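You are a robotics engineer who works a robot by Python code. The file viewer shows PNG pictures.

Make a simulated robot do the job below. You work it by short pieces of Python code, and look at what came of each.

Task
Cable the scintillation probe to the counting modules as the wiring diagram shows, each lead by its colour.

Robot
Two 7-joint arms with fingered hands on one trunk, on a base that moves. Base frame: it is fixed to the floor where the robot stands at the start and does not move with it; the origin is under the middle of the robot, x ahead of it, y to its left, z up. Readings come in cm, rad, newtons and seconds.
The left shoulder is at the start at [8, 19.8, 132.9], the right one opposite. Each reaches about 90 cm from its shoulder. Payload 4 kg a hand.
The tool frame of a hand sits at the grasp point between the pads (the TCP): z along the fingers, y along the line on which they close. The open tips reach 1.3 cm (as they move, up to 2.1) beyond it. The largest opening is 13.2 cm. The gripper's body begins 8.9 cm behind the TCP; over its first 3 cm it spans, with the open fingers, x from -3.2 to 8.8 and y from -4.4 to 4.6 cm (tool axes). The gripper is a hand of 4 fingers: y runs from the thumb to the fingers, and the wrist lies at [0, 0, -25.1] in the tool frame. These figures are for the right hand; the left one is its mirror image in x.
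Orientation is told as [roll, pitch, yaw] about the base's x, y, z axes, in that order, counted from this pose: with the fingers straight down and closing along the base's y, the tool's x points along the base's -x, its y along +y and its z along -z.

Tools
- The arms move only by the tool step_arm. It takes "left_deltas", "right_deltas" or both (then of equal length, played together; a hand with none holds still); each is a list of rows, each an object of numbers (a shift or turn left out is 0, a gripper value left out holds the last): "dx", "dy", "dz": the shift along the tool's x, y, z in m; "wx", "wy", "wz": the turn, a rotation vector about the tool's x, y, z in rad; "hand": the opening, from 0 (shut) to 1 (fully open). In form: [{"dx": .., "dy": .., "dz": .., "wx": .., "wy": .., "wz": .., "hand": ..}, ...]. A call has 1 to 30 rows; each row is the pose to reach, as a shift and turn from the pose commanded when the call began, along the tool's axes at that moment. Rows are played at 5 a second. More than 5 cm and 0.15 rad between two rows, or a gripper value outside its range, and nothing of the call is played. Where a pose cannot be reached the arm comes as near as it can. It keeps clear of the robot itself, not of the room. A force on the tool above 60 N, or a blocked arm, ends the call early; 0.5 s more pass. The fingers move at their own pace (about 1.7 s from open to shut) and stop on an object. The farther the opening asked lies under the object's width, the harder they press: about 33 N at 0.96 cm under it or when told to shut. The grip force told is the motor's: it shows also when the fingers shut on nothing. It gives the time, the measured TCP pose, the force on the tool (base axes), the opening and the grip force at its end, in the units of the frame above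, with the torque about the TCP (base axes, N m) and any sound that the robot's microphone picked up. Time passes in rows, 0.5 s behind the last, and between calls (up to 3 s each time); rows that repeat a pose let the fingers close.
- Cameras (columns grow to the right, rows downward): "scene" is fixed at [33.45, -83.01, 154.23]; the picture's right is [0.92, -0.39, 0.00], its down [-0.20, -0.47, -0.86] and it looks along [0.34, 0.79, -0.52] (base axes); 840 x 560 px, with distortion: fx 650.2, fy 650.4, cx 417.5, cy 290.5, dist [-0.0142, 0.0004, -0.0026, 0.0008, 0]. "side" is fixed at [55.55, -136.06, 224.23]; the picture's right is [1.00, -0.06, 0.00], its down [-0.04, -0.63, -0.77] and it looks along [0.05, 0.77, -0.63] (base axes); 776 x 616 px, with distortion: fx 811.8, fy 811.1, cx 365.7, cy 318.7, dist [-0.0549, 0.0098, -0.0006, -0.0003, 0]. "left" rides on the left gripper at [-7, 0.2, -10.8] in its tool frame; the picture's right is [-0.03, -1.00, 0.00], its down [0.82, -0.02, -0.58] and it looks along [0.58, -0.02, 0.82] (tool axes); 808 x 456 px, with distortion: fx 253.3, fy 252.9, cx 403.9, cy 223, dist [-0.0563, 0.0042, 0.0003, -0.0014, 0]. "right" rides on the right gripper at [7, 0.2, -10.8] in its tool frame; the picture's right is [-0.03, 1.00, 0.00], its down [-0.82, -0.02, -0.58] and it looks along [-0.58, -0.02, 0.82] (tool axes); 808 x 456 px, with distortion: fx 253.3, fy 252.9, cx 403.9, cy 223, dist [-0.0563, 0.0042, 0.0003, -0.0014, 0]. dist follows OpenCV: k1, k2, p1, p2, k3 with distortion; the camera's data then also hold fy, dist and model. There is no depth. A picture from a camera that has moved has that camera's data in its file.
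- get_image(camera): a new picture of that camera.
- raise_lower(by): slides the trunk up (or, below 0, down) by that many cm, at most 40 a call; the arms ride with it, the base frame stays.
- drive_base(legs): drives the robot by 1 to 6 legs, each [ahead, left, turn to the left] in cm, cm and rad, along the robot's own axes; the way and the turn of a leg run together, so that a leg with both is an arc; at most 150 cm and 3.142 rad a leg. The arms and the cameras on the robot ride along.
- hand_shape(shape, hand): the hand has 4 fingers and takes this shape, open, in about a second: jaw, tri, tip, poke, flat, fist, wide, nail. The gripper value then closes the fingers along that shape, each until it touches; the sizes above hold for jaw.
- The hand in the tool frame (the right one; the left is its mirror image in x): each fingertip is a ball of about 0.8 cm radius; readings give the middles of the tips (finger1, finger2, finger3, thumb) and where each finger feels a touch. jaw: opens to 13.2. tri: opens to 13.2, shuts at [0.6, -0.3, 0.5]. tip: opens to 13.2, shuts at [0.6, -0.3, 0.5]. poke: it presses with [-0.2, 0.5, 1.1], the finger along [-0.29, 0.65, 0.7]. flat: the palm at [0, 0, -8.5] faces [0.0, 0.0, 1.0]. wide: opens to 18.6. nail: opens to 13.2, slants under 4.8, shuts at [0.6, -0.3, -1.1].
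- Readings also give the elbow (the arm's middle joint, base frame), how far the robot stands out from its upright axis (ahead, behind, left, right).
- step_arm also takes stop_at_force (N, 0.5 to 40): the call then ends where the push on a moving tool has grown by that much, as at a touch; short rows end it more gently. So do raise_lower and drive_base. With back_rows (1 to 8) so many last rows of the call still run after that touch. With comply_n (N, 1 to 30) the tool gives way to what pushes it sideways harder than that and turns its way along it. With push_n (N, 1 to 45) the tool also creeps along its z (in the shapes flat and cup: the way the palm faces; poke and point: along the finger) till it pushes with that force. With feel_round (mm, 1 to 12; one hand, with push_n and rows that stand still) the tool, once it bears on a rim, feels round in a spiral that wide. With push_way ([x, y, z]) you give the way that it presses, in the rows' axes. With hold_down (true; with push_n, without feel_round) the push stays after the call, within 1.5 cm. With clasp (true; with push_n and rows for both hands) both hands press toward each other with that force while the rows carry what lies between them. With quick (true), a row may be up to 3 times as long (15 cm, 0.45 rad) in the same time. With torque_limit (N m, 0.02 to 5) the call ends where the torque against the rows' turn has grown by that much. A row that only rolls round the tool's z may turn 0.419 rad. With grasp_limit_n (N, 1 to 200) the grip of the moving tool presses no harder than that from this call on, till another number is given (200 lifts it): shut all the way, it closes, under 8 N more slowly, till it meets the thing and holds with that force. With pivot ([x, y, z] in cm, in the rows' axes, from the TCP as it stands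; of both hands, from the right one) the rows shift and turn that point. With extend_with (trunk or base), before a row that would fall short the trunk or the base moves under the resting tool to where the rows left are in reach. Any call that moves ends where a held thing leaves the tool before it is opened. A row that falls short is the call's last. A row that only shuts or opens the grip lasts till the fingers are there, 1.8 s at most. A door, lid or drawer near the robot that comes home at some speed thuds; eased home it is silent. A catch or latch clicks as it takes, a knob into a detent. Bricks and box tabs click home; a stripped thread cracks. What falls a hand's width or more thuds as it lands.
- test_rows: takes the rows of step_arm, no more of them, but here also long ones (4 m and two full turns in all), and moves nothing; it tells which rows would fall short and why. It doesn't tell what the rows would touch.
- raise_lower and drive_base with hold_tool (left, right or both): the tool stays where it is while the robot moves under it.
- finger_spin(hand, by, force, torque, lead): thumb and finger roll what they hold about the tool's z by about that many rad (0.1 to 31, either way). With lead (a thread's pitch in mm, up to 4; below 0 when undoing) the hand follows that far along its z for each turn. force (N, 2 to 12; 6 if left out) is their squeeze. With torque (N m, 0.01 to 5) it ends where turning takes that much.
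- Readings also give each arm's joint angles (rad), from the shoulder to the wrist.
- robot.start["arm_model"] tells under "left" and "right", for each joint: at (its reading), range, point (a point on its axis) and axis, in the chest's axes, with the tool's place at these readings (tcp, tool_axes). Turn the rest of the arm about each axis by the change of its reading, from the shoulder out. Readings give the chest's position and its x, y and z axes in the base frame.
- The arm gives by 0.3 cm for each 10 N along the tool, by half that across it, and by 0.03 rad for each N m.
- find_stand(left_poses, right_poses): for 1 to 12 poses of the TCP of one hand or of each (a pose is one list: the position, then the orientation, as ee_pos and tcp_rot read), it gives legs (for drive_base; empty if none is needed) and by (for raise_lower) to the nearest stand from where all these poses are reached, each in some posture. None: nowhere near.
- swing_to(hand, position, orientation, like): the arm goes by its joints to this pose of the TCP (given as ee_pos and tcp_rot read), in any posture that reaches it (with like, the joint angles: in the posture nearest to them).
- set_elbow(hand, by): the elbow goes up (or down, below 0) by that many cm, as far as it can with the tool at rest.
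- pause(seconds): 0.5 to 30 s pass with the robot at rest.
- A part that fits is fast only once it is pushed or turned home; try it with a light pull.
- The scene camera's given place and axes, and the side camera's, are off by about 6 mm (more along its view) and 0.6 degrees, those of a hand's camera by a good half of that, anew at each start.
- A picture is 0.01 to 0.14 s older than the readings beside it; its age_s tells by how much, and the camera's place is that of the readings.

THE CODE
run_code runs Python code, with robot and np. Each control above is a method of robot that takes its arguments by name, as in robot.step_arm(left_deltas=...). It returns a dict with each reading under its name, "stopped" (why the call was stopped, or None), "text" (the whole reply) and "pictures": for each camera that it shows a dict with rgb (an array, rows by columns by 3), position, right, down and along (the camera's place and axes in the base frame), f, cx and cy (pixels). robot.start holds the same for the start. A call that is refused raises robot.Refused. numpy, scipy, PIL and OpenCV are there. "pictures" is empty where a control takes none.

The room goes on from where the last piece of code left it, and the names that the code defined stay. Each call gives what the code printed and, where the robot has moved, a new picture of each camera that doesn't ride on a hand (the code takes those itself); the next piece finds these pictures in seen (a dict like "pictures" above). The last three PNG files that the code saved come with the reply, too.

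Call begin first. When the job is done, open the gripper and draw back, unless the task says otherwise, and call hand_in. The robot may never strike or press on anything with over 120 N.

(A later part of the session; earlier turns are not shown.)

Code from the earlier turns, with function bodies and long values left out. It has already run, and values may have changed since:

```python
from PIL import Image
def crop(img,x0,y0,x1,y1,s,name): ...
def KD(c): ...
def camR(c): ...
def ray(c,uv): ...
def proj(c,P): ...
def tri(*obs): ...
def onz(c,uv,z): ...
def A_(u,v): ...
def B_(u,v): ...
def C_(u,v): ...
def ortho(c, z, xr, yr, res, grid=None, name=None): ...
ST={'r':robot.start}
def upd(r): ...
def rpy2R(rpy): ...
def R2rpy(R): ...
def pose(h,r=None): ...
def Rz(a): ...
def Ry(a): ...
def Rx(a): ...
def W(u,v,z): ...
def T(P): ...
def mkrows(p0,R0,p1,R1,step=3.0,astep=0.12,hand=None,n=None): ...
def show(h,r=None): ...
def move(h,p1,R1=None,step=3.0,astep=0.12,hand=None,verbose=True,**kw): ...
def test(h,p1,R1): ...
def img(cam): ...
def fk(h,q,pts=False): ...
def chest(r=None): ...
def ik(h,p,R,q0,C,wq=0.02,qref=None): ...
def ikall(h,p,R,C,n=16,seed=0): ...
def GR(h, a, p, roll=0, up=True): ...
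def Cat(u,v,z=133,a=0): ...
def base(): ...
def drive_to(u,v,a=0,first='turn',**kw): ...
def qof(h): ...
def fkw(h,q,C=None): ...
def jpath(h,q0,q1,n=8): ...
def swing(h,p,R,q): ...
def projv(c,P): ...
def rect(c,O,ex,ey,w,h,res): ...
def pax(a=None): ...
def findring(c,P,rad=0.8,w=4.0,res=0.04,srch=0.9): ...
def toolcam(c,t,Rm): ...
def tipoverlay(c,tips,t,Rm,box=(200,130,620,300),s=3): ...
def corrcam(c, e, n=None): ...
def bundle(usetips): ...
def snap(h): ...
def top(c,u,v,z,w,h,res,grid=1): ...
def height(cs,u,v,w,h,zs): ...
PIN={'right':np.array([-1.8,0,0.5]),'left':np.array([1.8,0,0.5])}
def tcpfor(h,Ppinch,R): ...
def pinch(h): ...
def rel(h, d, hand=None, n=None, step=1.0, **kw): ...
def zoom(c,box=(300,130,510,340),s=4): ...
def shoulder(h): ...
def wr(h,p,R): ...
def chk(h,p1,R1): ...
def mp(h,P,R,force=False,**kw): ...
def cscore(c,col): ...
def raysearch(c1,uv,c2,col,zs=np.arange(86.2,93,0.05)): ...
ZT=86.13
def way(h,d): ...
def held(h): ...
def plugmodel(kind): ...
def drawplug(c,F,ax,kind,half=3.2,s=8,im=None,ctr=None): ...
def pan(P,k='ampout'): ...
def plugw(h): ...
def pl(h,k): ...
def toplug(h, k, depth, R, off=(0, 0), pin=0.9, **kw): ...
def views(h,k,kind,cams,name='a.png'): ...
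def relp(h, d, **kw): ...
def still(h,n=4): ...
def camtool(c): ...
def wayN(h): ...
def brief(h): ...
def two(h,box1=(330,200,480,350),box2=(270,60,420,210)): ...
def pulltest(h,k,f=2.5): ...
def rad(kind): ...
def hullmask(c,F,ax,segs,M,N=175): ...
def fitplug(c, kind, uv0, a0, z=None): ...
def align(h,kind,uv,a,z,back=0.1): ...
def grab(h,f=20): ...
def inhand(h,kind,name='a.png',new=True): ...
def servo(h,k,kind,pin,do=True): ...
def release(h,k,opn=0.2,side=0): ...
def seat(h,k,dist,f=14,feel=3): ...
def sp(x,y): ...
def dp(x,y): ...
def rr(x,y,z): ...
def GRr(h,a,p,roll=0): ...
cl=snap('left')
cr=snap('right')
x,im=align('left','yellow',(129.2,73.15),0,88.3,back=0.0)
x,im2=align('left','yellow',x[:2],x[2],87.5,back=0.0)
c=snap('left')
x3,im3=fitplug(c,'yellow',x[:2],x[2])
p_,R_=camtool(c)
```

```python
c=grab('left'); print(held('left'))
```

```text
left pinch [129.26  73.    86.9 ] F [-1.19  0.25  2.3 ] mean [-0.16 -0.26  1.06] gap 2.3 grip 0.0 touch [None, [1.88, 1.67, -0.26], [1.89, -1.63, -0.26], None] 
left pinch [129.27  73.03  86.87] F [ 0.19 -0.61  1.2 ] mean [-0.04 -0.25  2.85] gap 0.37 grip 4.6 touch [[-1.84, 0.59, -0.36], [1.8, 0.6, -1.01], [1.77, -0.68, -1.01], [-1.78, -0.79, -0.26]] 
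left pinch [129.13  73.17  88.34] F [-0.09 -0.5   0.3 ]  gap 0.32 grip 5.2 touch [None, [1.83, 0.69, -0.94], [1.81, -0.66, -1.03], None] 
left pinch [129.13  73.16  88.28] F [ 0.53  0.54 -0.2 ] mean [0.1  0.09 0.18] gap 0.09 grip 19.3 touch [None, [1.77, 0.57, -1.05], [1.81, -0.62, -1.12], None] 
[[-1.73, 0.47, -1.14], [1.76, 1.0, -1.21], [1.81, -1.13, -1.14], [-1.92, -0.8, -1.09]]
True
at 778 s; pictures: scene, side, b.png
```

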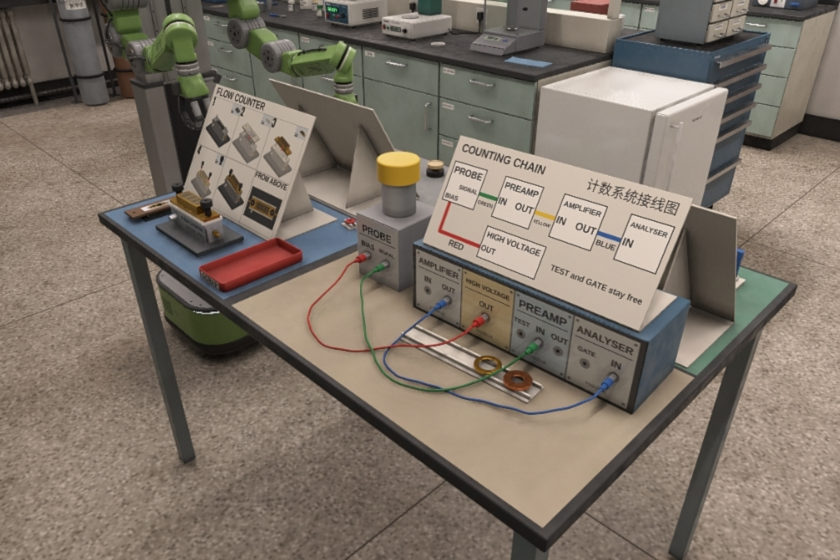

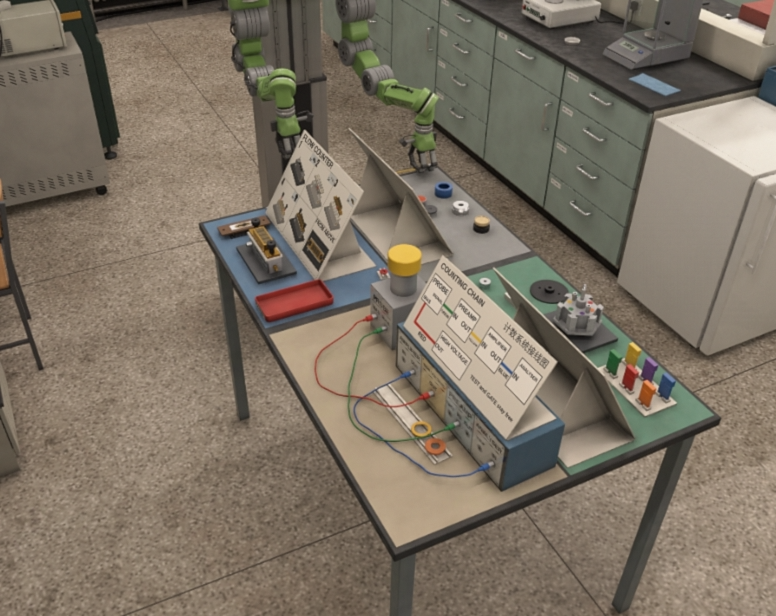

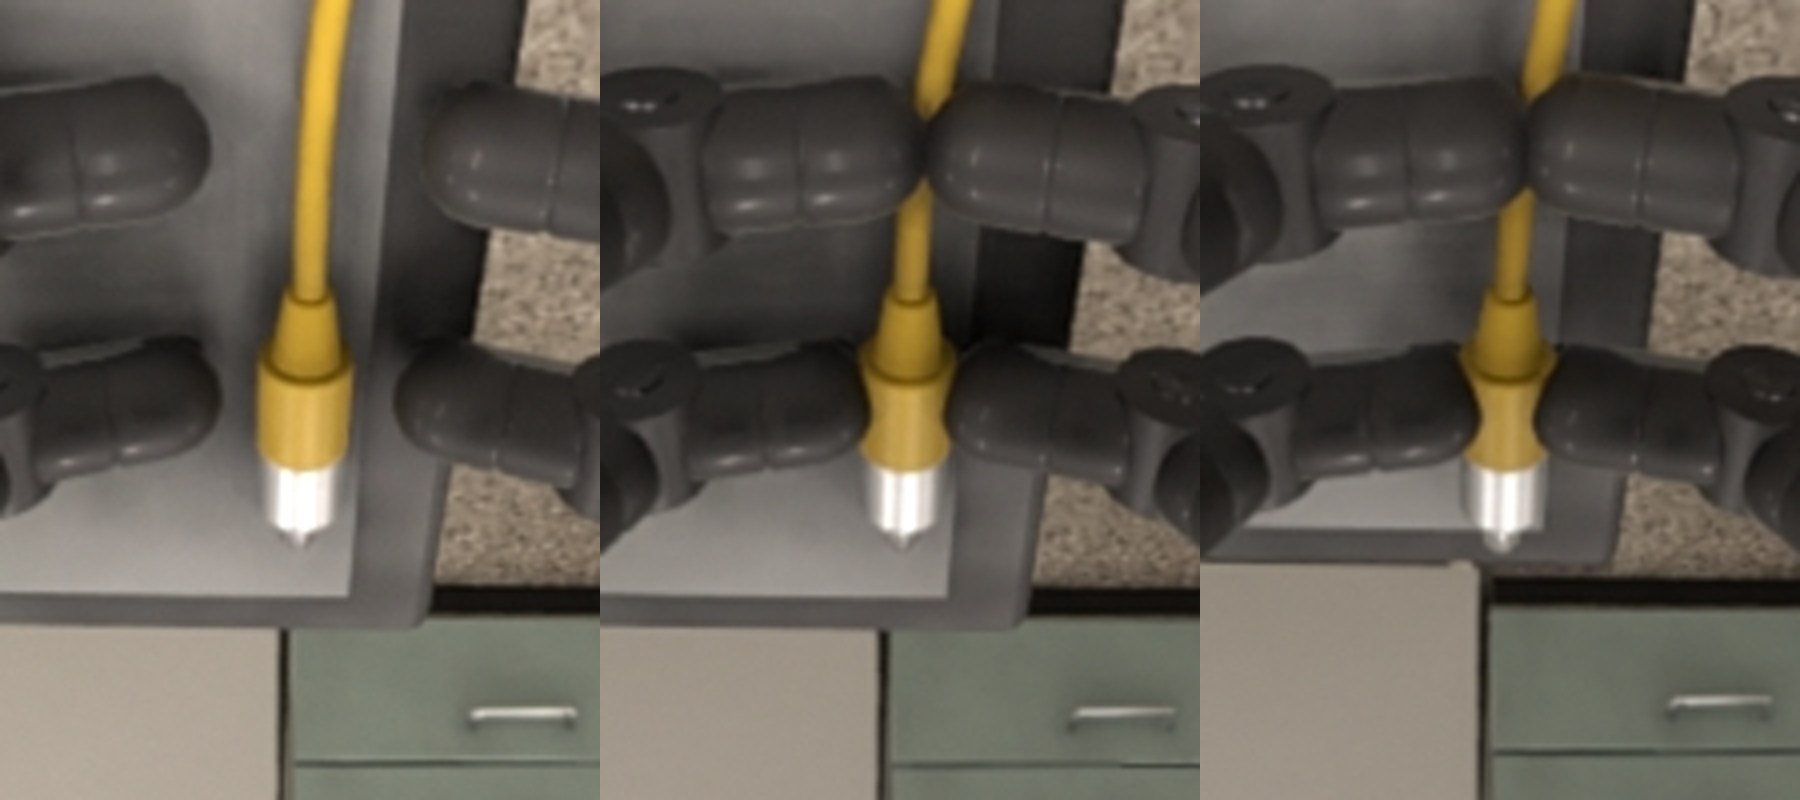

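```python
mp('right',(70,88,100),GR('right',0,88),step=2)
c0=snap('right')
r=mp('left',(133,69.5,90),GR('left',180,90),step=0.6,stop_at_force=2.5); print(held('left'),r['stopped'])
r=mp('left',(139,68,91),GR('left',180,90),step=0.6,stop_at_force=2.5); print(held('left'),r['stopped'])
c1=snap('right'); cl=snap('left')
Image.fromarray(np.vstack([cl['rgb'],c1['rgb']])).save('a.png')
Image.fromarray(np.hstack([top(c0,78,70,ZT+0.4,16,30,0.035,grid=2),top(c1,78,70,ZT+0.4,16,30,0.035,grid=2)])).save('b.png')
```

```text
right pinch [75.81 83.91 99.82] F [-0.48 -0.13  0.1 ]  gap 0.0 grip 20.2 touch None 
   >> ['right hand out of reach, approached as far as the arm can: row 4 (row 4: joint 3, 6 at its end (1 is at the shoulder); short by 1.9 cm and 0.0 rad)']
    q [0.211, -0.595, 1.679, 0.969, 1.326, -2.848, 1.093] reach 34 39
left pinch [133.13  69.4   90.1 ] F [ 0.3  -0.33 -0.1 ]  gap 0.09 grip 19.7 touch [None, [1.8, 0.59, -1.08], [1.77, -0.6, -1.09], None] 
    q [0.148, 0.18, 0.941, 0.672, 0.805, -2.248, 0.656] reach 47 53
True None
left pinch [138.88  68.1   90.8 ] F [-0.48 -0.67 -0.4 ]  gap 0.09 grip 19.5 touch [None, [1.8, 0.65, -1.02], [1.81, -0.6, -1.1], None] 
    q [0.258, 0.316, 0.852, 0.609, 0.791, -2.213, 0.52] reach 51 56
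True None
at 784 s; pictures: scene, side, a.png, b.png
```

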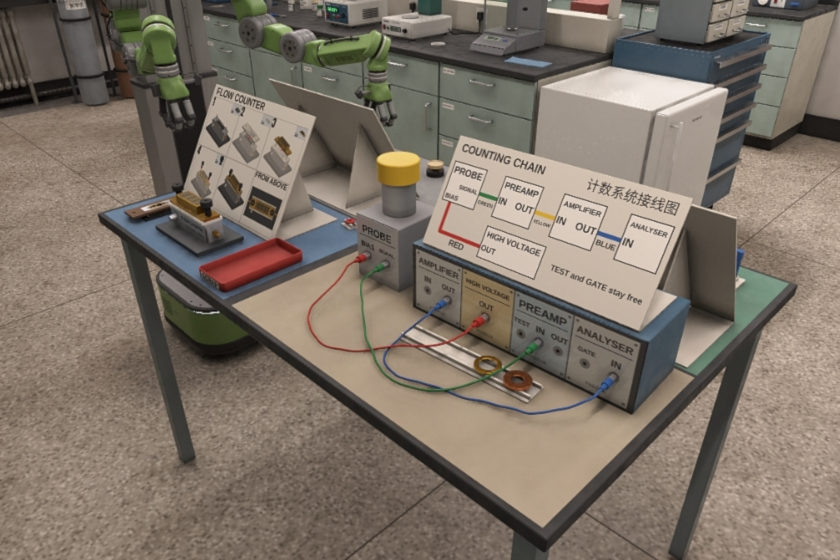

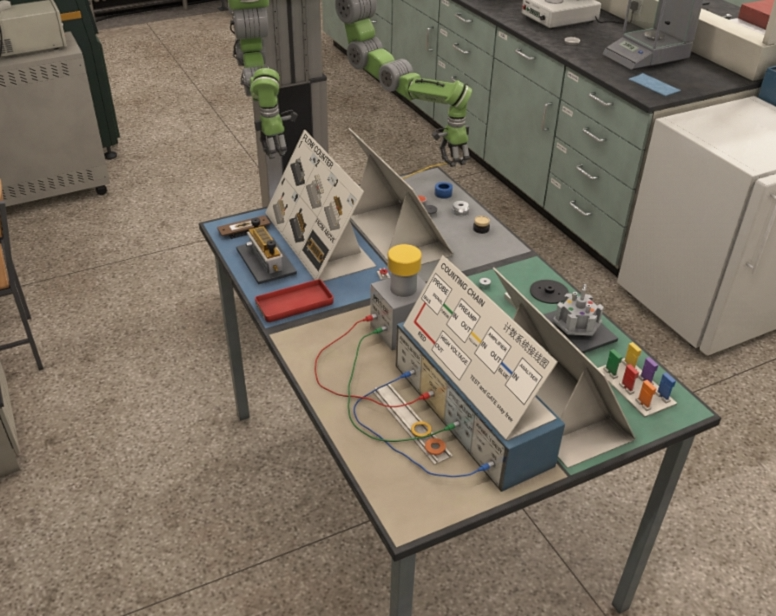

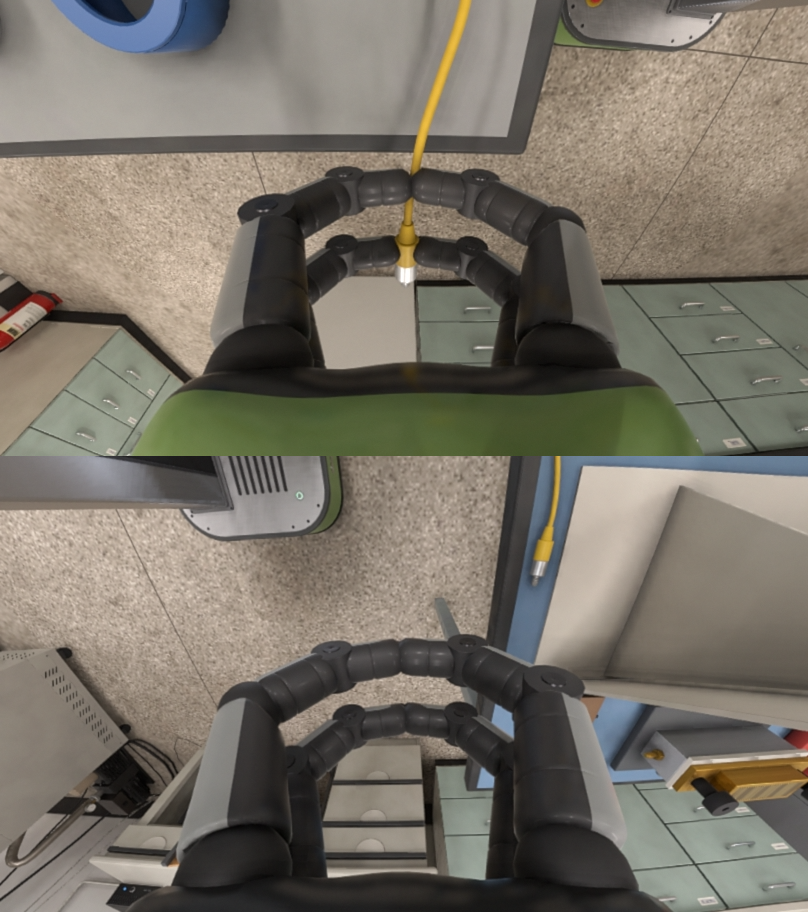

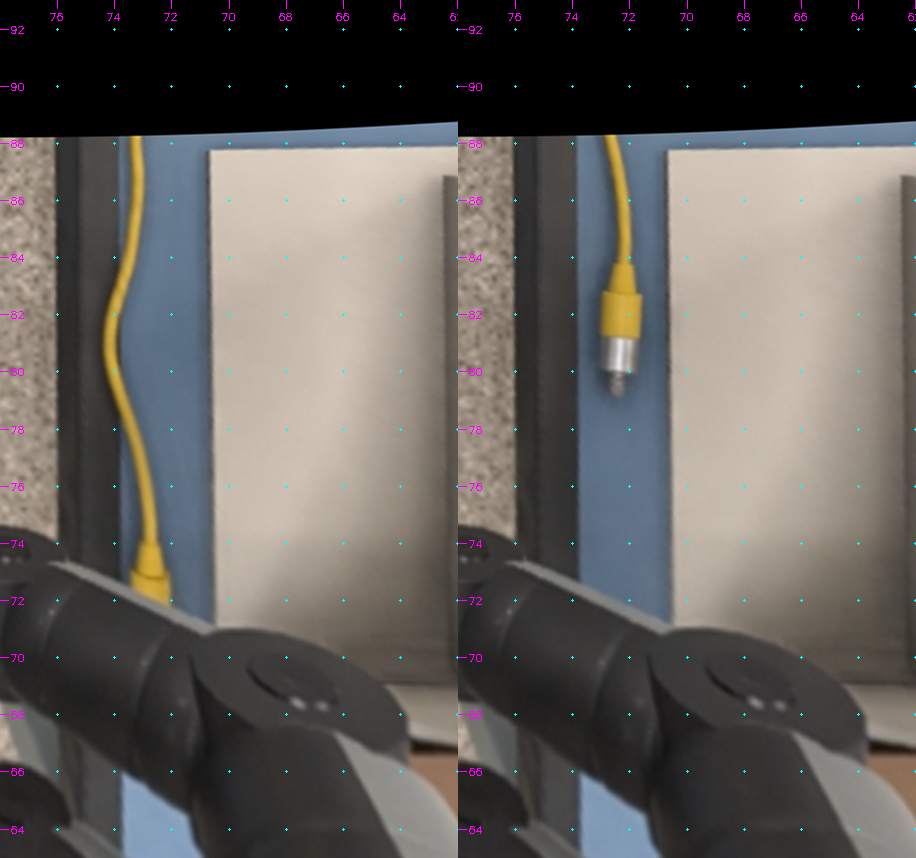

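```python
b_,h_=base()
r=drive_to(b_[0]+13,b_[1]-0.5,np.degrees(h_),stop_at_force=3); brief('left'); brief('right')
c1=snap('right'); cl=snap('left')
Image.fromarray(np.vstack([cl['rgb'],c1['rgb']])).save('a.png')
Image.fromarray(top(c1,92,70,ZT+0.4,16,24,0.035,grid=2)).save('b.png')
```

```text
base [116.91 126.84] -89.65386495910721 None [65.8, 27.5, 39.2, 33.0]
left pinch [151.98  67.66  90.89] F [-0.11  0.26 -1.  ]  gap 0.09 grip 19.9 touch [None, [1.8, 0.65, -1.11], [1.82, -0.62, -1.06], None] 
right pinch [88.83 83.36 99.73] F [ 0.6  -0.12 -0.2 ]  gap 0.0 grip 19.9 touch None
at 788 s; pictures: scene, side, a.png, b.png
```

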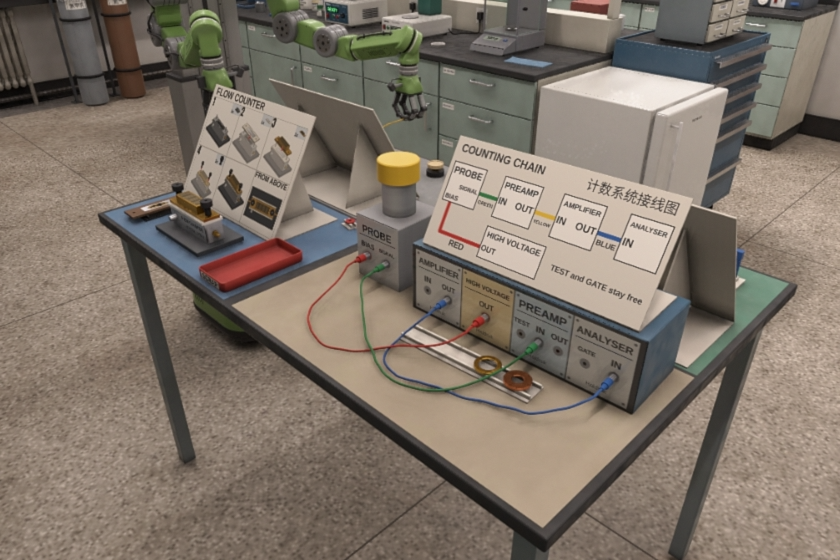

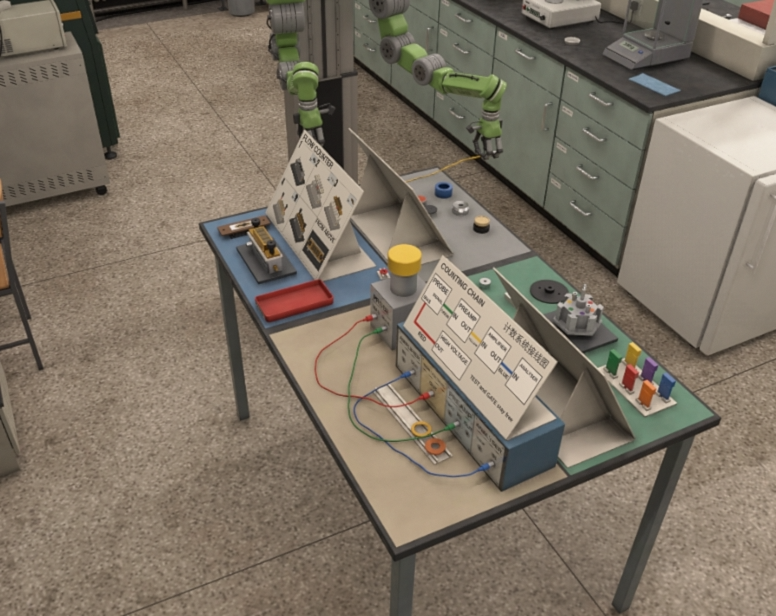

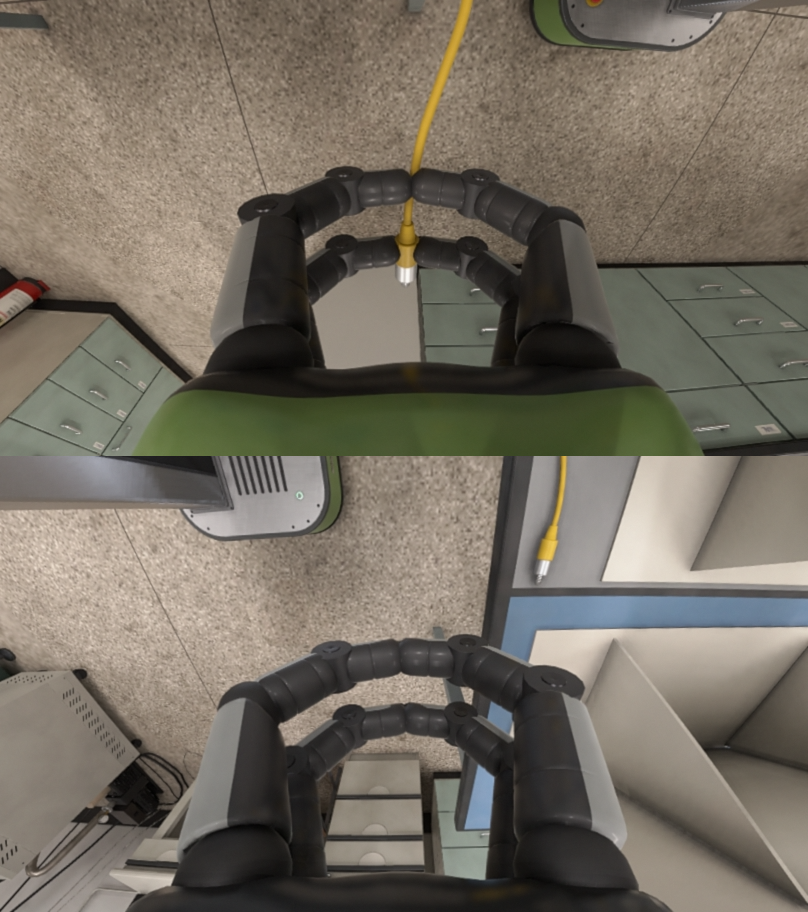

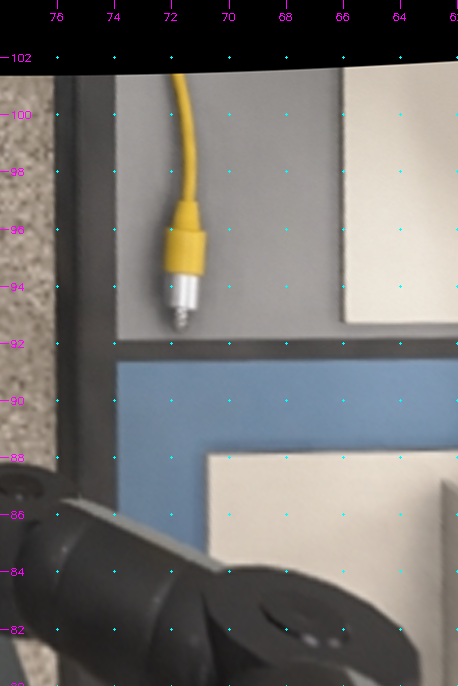

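```python
r=mp('left',(152,67.7,93),GR('left',180,90),step=0.6,stop_at_force=2.5)
b_,h_=base()
r=drive_to(b_[0]+22,b_[1],np.degrees(h_),stop_at_force=3); brief('left'); brief('right')
c1=snap('right'); cl=snap('left')
Image.fromarray(np.vstack([cl['rgb'],c1['rgb']])).save('a.png')
Image.fromarray(top(c1,114,68,ZT+0.4,20,24,0.035,grid=2)).save('b.png')
```

```text
left pinch [151.95  67.65  92.9 ] F [ 0.43 -0.27 -0.9 ]  gap 0.09 grip 20.0 touch [None, [1.84, 0.6, -1.05], [1.82, -0.55, -0.97], None] 
    q [0.253, 0.311, 0.916, 0.586, 0.826, -2.281, 0.574] reach 53 55
base [139.24 126.41] -89.82575229764646 None [65.7, 27.5, 39.1, 32.9]
left pinch [174.16  67.58  92.93] F [-0.21  0.3  -0.3 ]  gap 0.09 grip 19.7 touch [None, [1.81, 0.44, -0.98], [1.81, -0.55, -1.03], None] 
right pinch [111.02  83.37  99.78] F [ 0.25 -0.74  0.5 ]  gap 0.0 grip 20.1 touch None
at 795 s; pictures: scene, side, a.png, b.png
```

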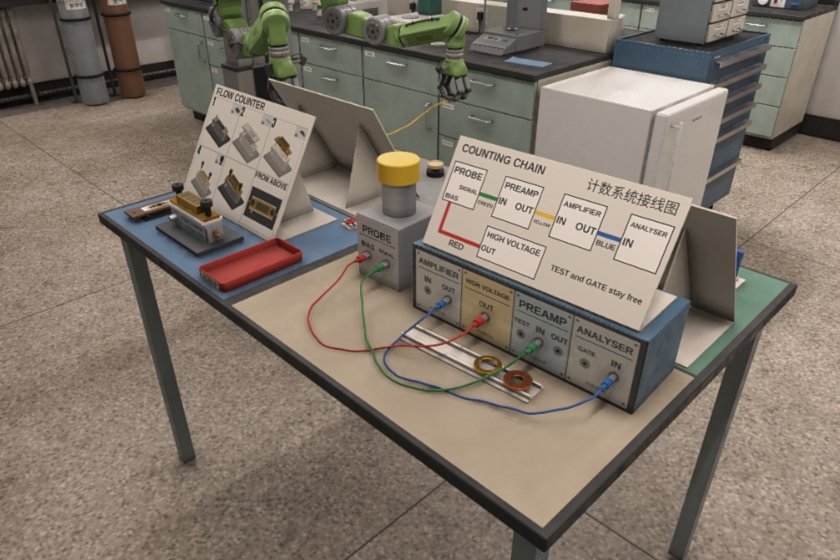

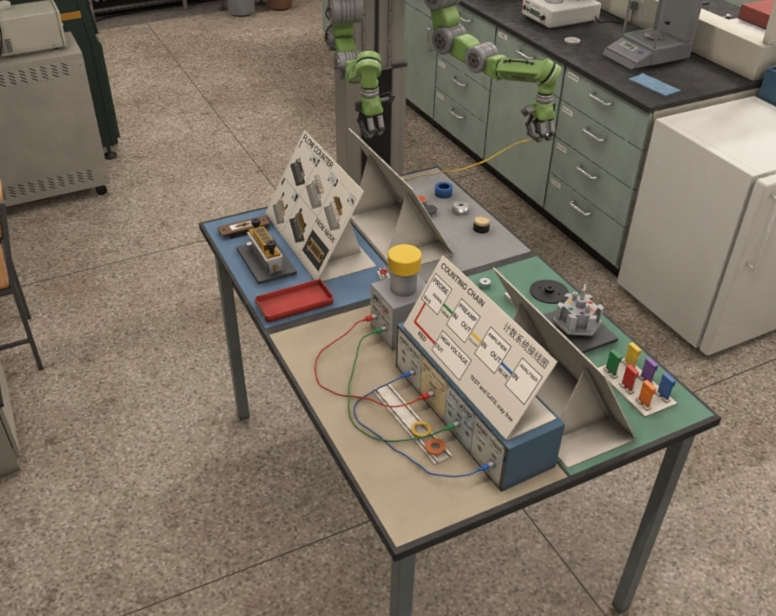

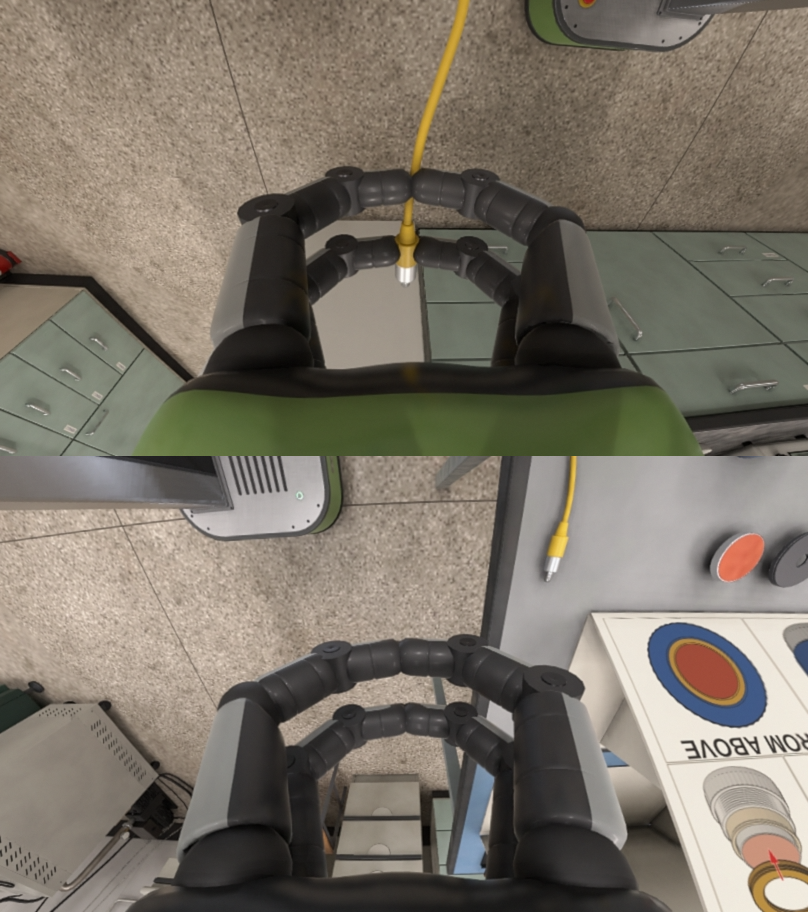

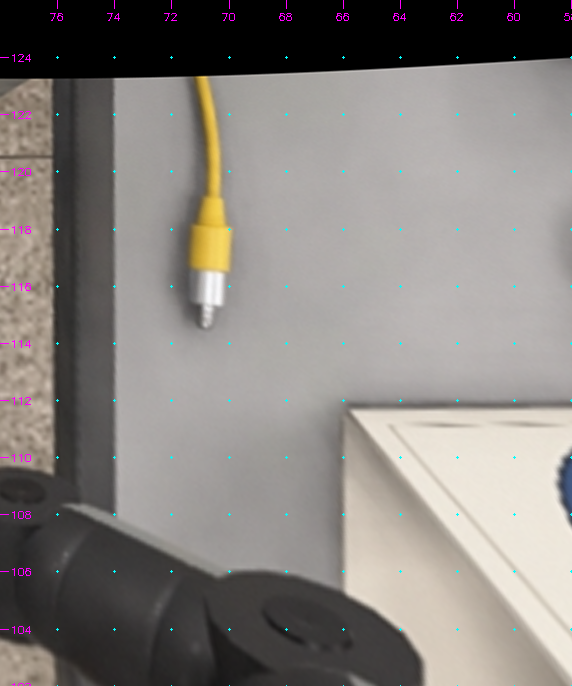

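```python
r=mp('left',(172.8,67.6,93),GR('left',180,90),step=0.5,stop_at_force=2.5)
mp('right',(118,80,97),GR('right',-3,90),step=2,hand=0.18)
mp('right',(117.4,70.7,94),GR('right',-3,90),step=1.5,stop_at_force=3)
mp('right',(117.4,70.7,90),GR('right',-3,90),step=1.5,stop_at_force=3)
x,im=align('right','yellow',(117.3,70.6),176,88.3,back=0.0)
x,im2=align('right','yellow',x[:2],x[2],87.5,back=0.0)
c=snap('right'); x3,im3=fitplug(c,'yellow',x[:2],x[2]); p_,R_=camtool(c); print(x3,T(p_+R_@PIN['right']))
Image.fromarray(np.hstack([im,im3])).save('a.png'); Image.fromarray(c['rgb']).save('b.png')
```

```text
left pinch [172.69  67.71  93.06] F [ 0.61  0.19 -0.2 ]  gap 0.09 grip 19.5 touch [None, [1.81, 0.43, -1.04], [1.74, -0.61, -1.04], None] 
    q [0.229, 0.29, 0.942, 0.586, 0.831, -2.29, 0.606] reach 53 55
right pinch [118.07  80.03  97.11] F [-0.11  0.26 -0.1 ]  gap 2.25 grip 0.1 touch None 
    q [-0.012, -0.442, 1.517, 0.935, 1.134, -2.681, 1.203] reach 36 40
right pinch [117.45  70.65  93.88] F [0.27 0.43 0.9 ]  gap 2.26 grip 0.0 touch None 
    q [0.005, 0.049, 1.121, 0.723, 0.929, -2.419, 0.976] reach 38 50
right pinch [117.35  70.82  89.96] F [-0.17  0.39 -0.4 ]  gap 2.26 grip 0.1 touch None 
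    q [0.002, 0.049, 1.011, 0.763, 0.829, -2.292, 0.888] reach 48 51
plug [117.7   70.66 176.79] corr [ 0.51 -0.01]
right pinch [117.88  70.73  88.37] F [-0.43  0.81  0.  ]  gap 2.26 grip 0.1 touch None 
    q [-0.003, 0.059, 0.967, 0.763, 0.805, -2.236, 0.859] reach 48 52
plug [117.73  70.65 176.74] corr [-0.08  0.05]
right pinch [117.71  70.77  87.54] F [ 0.28 -0.11  0.4 ]  gap 2.26 grip 0.1 touch None 
    q [-0.003, 0.056, 0.946, 0.768, 0.78, -2.206, 0.848] reach 48 52
[117.95  70.66 176.59] [117.71  70.7   87.3 ]
at 806 s; pictures: scene, side, a.png, b.png
```

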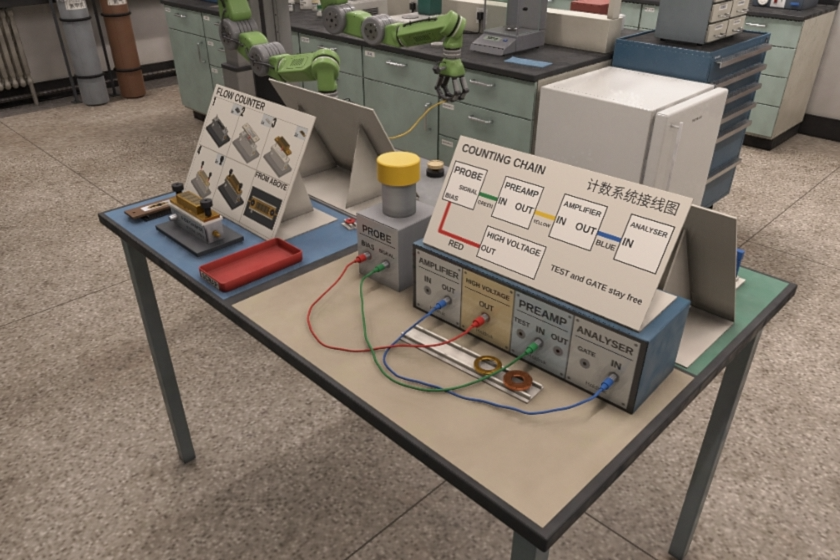

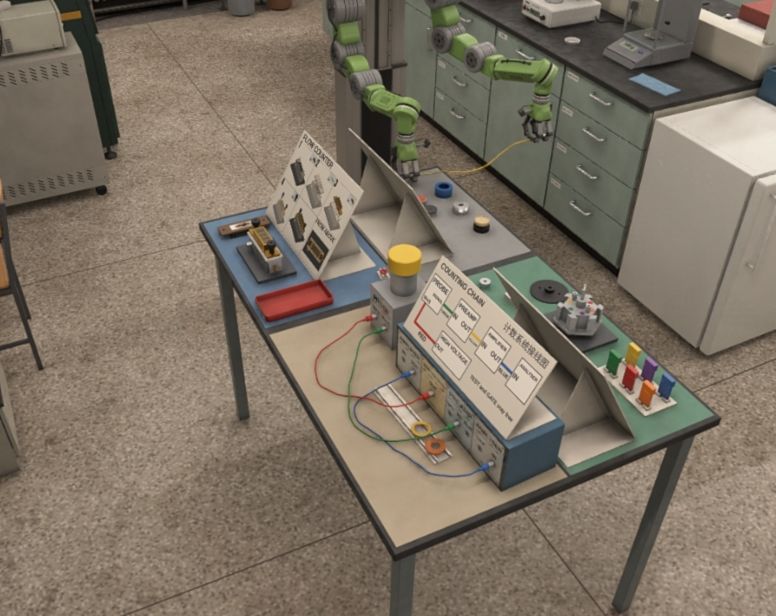

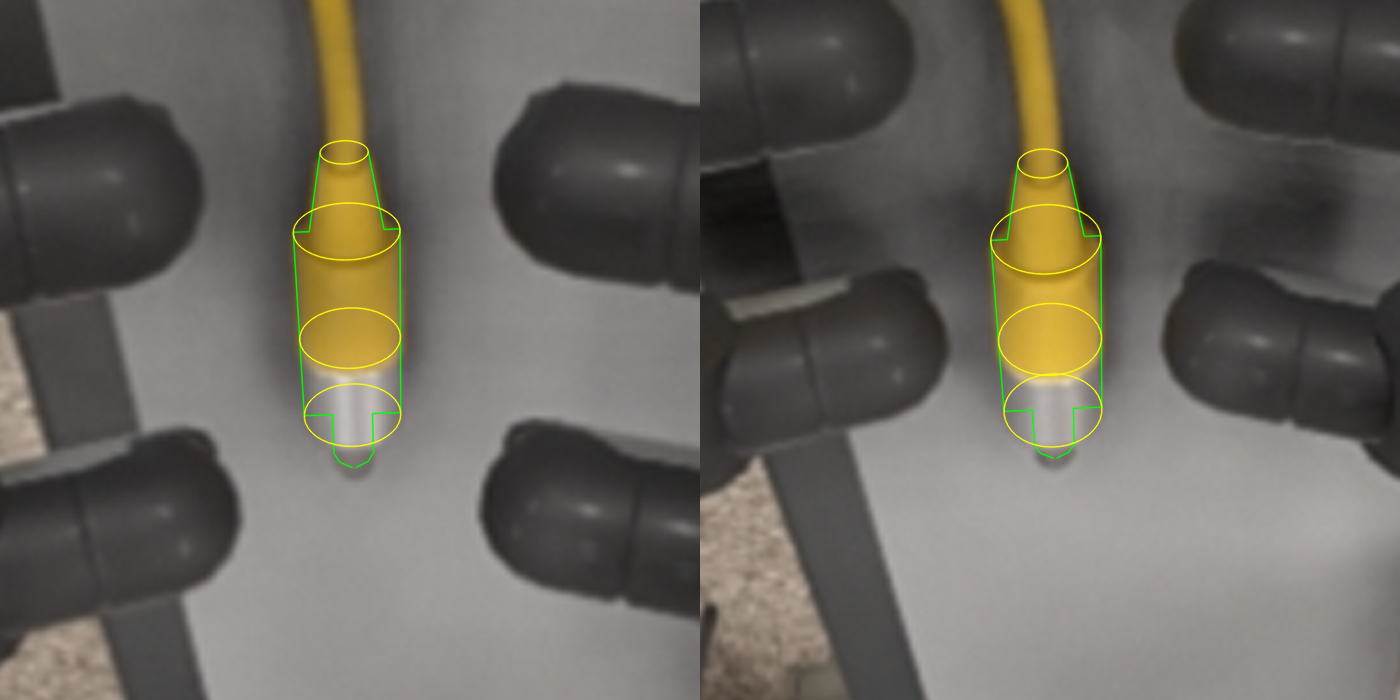

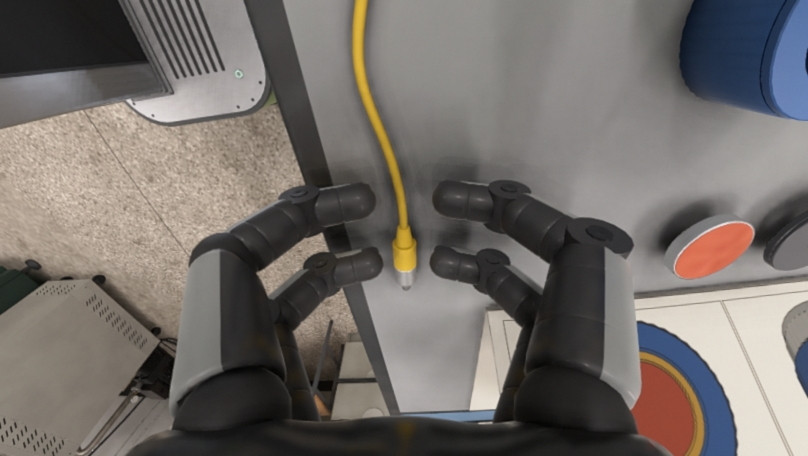

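```python
rel('right',[0.18,0,0],n=2); brief('right')
c=grab('right'); print(held('right')); brief('left')
```

```text
right pinch [117.96  70.83  87.59] F [-0.02  0.22  0.8 ]  gap 2.26 grip 0.1 touch None 
right pinch [117.86  70.83  86.84] F [ 0.5  -0.09  3.1 ] mean [ 0.04 -0.06  0.51] gap 2.29 grip 0.0 touch [[1.95, 1.54, -0.24], None, [-1.79, -1.77, -0.29], [1.8, -1.85, -0.25]] 
right pinch [117.9   70.79  86.85] F [-0.55 -0.32  1.3 ] mean [-0.2  -0.32  3.2 ] gap 0.37 grip 5.3 touch [[1.7, 0.56, -0.37], [-1.89, 0.56, -1.06], [-1.74, -0.55, -0.99], [1.75, -0.92, -0.28]] 
right pinch [118.04  70.64  88.33] F [ 0.34 -0.78 -0.3 ]  gap 0.32 grip 5.4 touch [None, [-1.89, 0.58, -1.06], [-1.78, -0.58, -1.07], None] 
right pinch [118.03  70.62  88.33] F [ 0.54 -0.53  0.2 ] mean [ 0.02 -0.29 -0.2 ] gap 0.14 grip 20.0 touch [None, [-1.94, 0.57, -1.05], [-1.88, -0.62, -1.06], None] 
[[1.75, 0.5, -1.02], [-1.81, 0.98, -1.25], [-1.76, -1.02, -1.22], [1.84, -0.64, -1.13]]
True
left pinch [172.69  67.55  93.1 ] F [-0.07 -0.19  0.2 ] mean [ 0.    0.2  -0.22] gap 0.09 grip 19.8 touch [None, [1.8, 0.52, -0.94], [1.82, -0.54, -0.97], None]
at 814 s; pictures: scene, side, b.png
```

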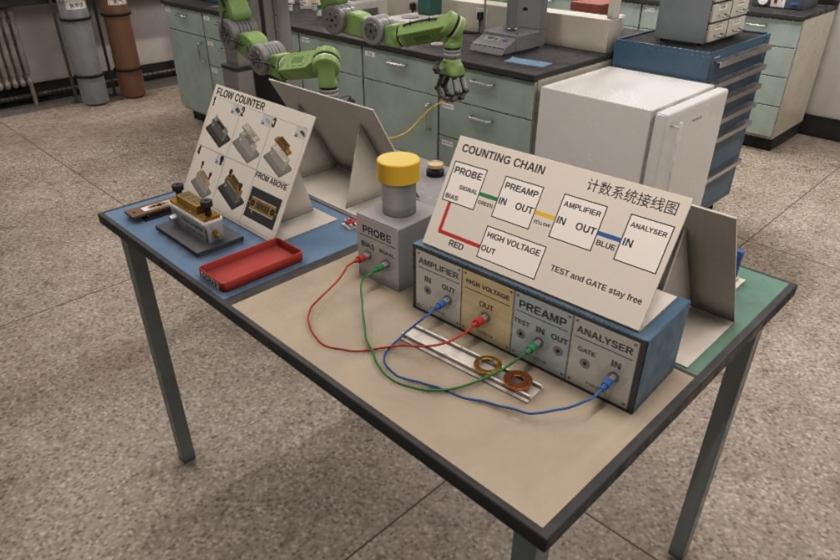

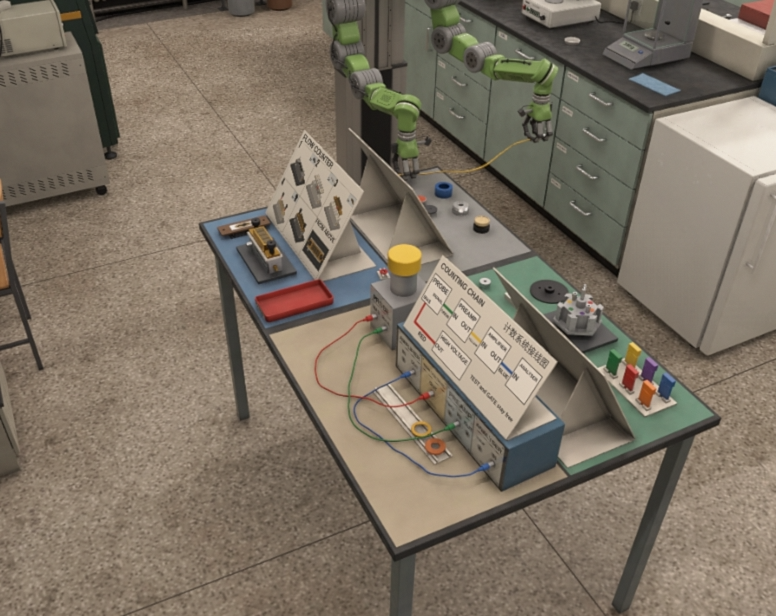

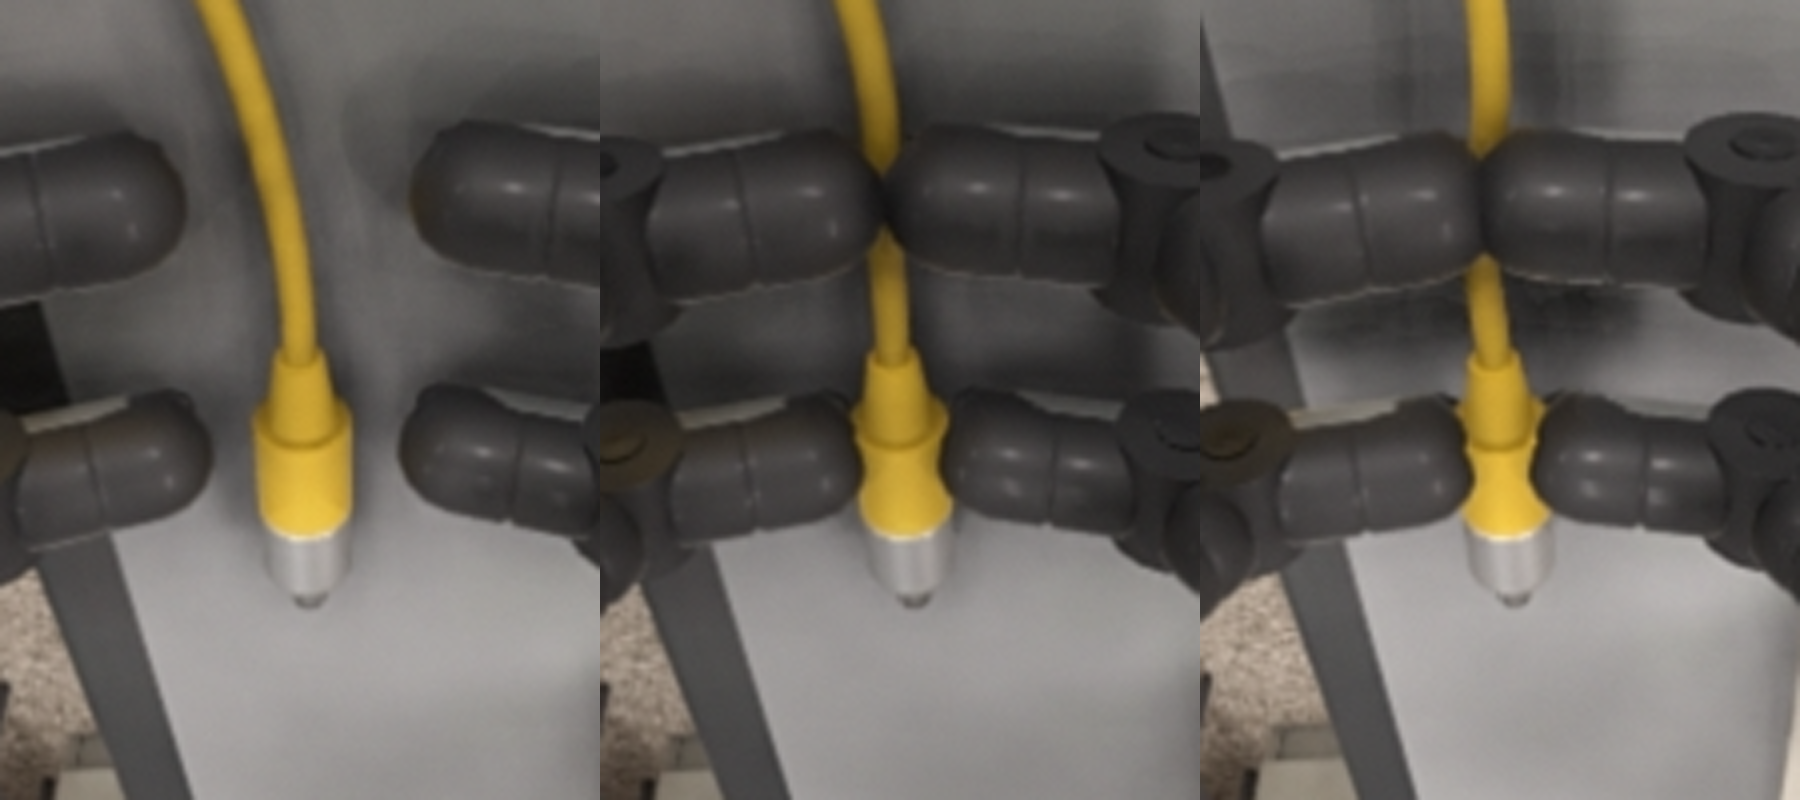

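```python
def ok(): 
    assert held('left') and held('right'), 'lost a plug'
    print('   span %.1f'%np.linalg.norm(pinch('left')-pinch('right')))
r=mp('right',(119,71.5,95),GR('right',0,90),step=1,stop_at_force=3); ok()
r=mp('left',(169,70,97),GR('left',180,90),step=1,stop_at_force=3); ok()
r=mp('right',(119,73,100),GR('right',0,90),step=1,stop_at_force=3); ok()
r=mp('left',(167,73,100),GR('left',180,90),step=1,stop_at_force=3); ok()
upd(robot.raise_lower(by=9,stop_at_force=4)); ok(); print(ST['r']['chest position'])
b_,h_=base()
drive_to(b_[0],b_[1]+20,np.degrees(h_),stop_at_force=4); ok(); brief('left'); brief('right')
cl=snap('left'); cr=snap('right'); Image.fromarray(np.vstack([cl['rgb'],cr['rgb']])).save('a.png')
```

```text
right pinch [118.95  71.65  95.02] F [ 0.28 -0.11 -0.7 ]  gap 0.14 grip 20.1 touch [None, [-1.89, 0.47, -0.99], [-1.81, -0.61, -1.12], None] 
    q [-0.03, -0.007, 1.216, 0.696, 0.949, -2.454, 0.981] reach 47 52
   span 53.9
left pinch [168.94  70.17  96.97] F [-0.    0.54  0.2 ]  gap 0.09 grip 20.0 touch [None, [1.75, 0.51, -0.98], [1.78, -0.61, -1.01], None] 
    q [0.168, 0.108, 1.21, 0.588, 0.941, -2.447, 0.768] reach 49 55
   span 50.1
right pinch [119.08  72.95 100.03] F [-0.    0.54 -0.2 ]  gap 0.14 grip 20.3 touch [None, [-1.87, 0.51, -1.01], [-1.77, -0.63, -1.07], None] 
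    q [-0.03, -0.066, 1.44, 0.599, 1.059, -2.595, 1.093] reach 46 49
   span 50.0
left pinch [166.97  72.91 100.15] F [0.76 0.03 0.2 ]  gap 0.09 grip 19.7 touch [None, [1.8, 0.46, -0.97], [1.83, -0.54, -1.06], None] 
    q [0.134, -0.042, 1.443, 0.56, 1.028, -2.562, 0.895] reach 46 50
   span 47.9
   span 47.9
[83.38, 168.37, 140.78]
base [138.82 146.92] -89.65386495910721 None [60.4, 27.5, 32.0, 27.5]
   span 48.1
left pinch [166.97  92.65 109.05] F [-0.32  0.02 -0.7 ]  gap 0.11 grip 20.5 touch [None, [1.78, 0.48, -0.97], [1.78, -0.58, -0.98], None] 
right pinch [118.92  92.73 108.84] F [-0.41  0.59 -0.9 ]  gap 0.14 grip 19.9 touch [None, [-1.96, 0.5, -1.02], [-1.81, -0.62, -1.01], None]
at 835 s; pictures: scene, side, a.png
```

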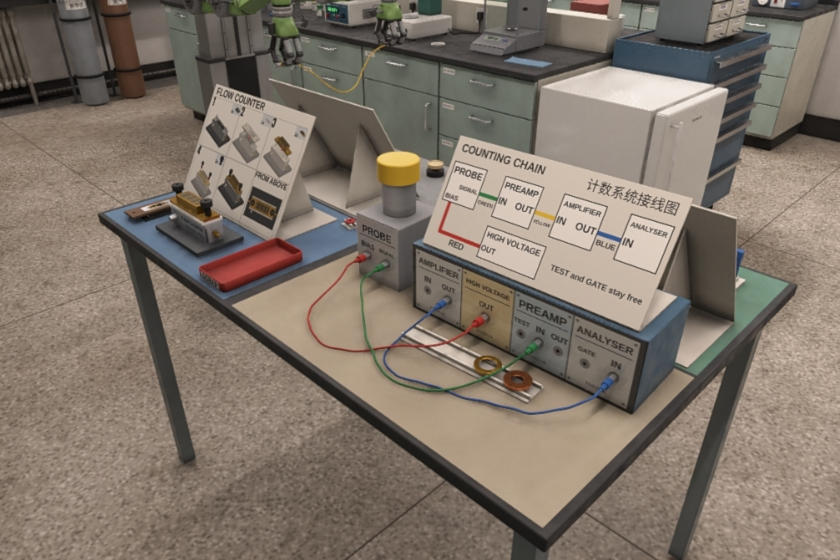

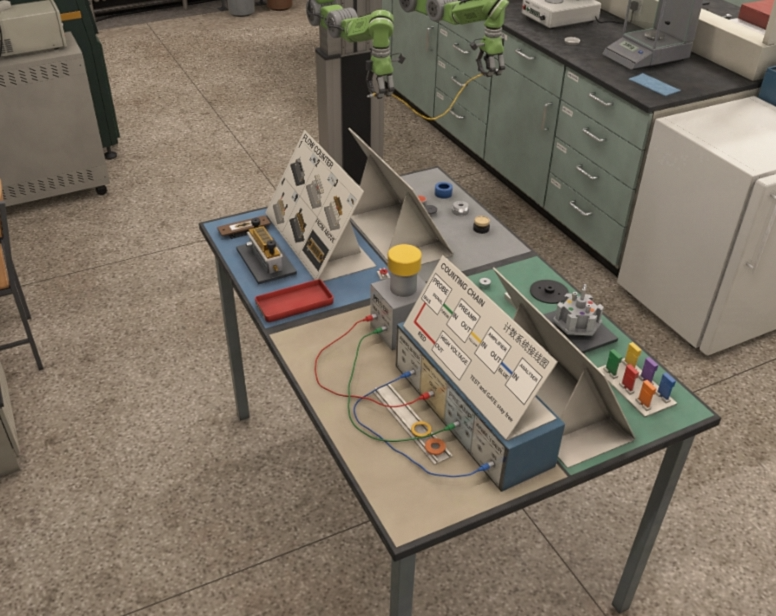

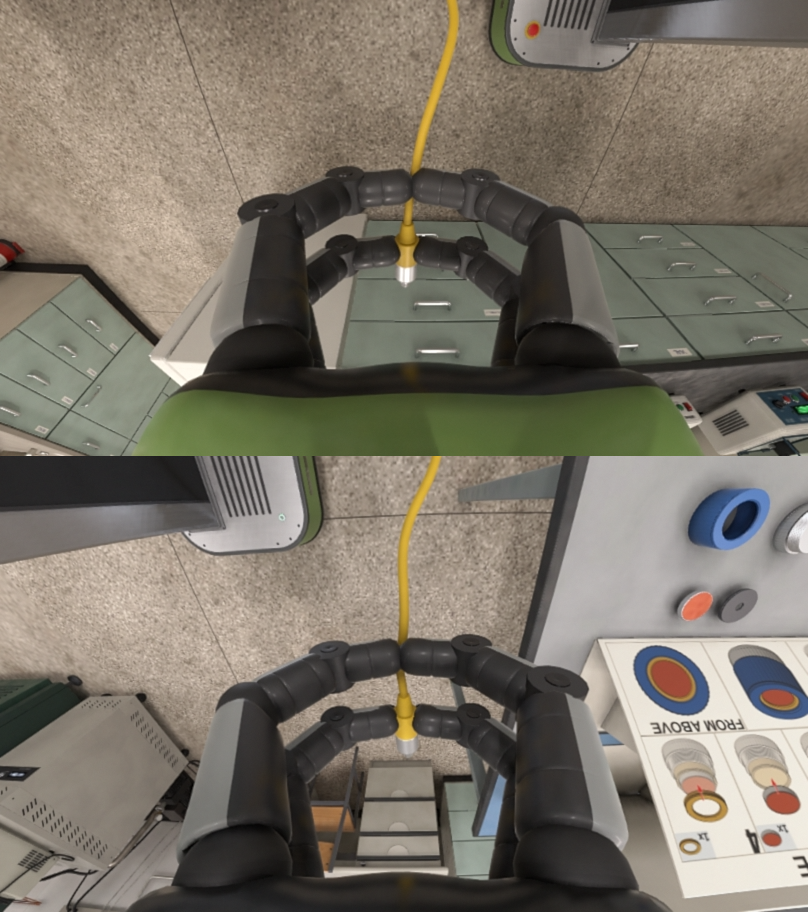

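```python
upd(robot.raise_lower(by=1.6))
r=mp('left',rr(51,25,113),GRr('left',-90,90),step=1,stop_at_force=3); ok()
r=mp('right',rr(51,-25,113),GRr('right',90,90),step=1,stop_at_force=3); ok()
drive_to(75,148,0,first='move'); ok()
drive_to(58,141,0); ok()
brief('left'); brief('right')
```

```text
left pinch [164.21  96.01 113.17] F [ 0.21 -0.3   0.6 ]  gap 0.12 grip 20.0 touch [None, [1.78, 0.52, -1.06], [1.75, -0.58, -1.04], None] 
    q [0.08, -0.229, 1.688, 0.555, 1.141, -2.697, 1.063] reach 43 47
   span 45.4
right pinch [113.94  95.72 112.98] F [-0.6   0.66 -0.1 ]  gap 0.08 grip 19.9 touch [None, [-1.96, 0.45, -1.02], [-1.8, -0.62, -0.92], None] 
    q [0.084, -0.209, 1.667, 0.569, 1.18, -2.737, 1.098] reach 43 46
   span 50.3
base [ 76.05 147.64] -0.3297446982118717 None [57.1, 27.5, 28.9, 29.0]
   span 50.1
base [ 57.91 141.07] -0.5016320367511188 None [56.9, 27.5, 28.9, 29.0]
   span 50.2
left pinch [108.33 165.93 113.07] F [-0.33 -0.84  0.  ]  gap 0.06 grip 19.8 touch [None, [1.78, 0.62, -0.97], [1.89, -0.68, -0.97], None] 
right pinch [108.14 115.74 113.19] F [-0.72  0.07 -0.1 ]  gap 0.06 grip 20.1 touch [None, [-1.9, 0.57, -1.04], [-1.82, -0.62, -0.96], None]
at 858 s; pictures: scene, side
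```

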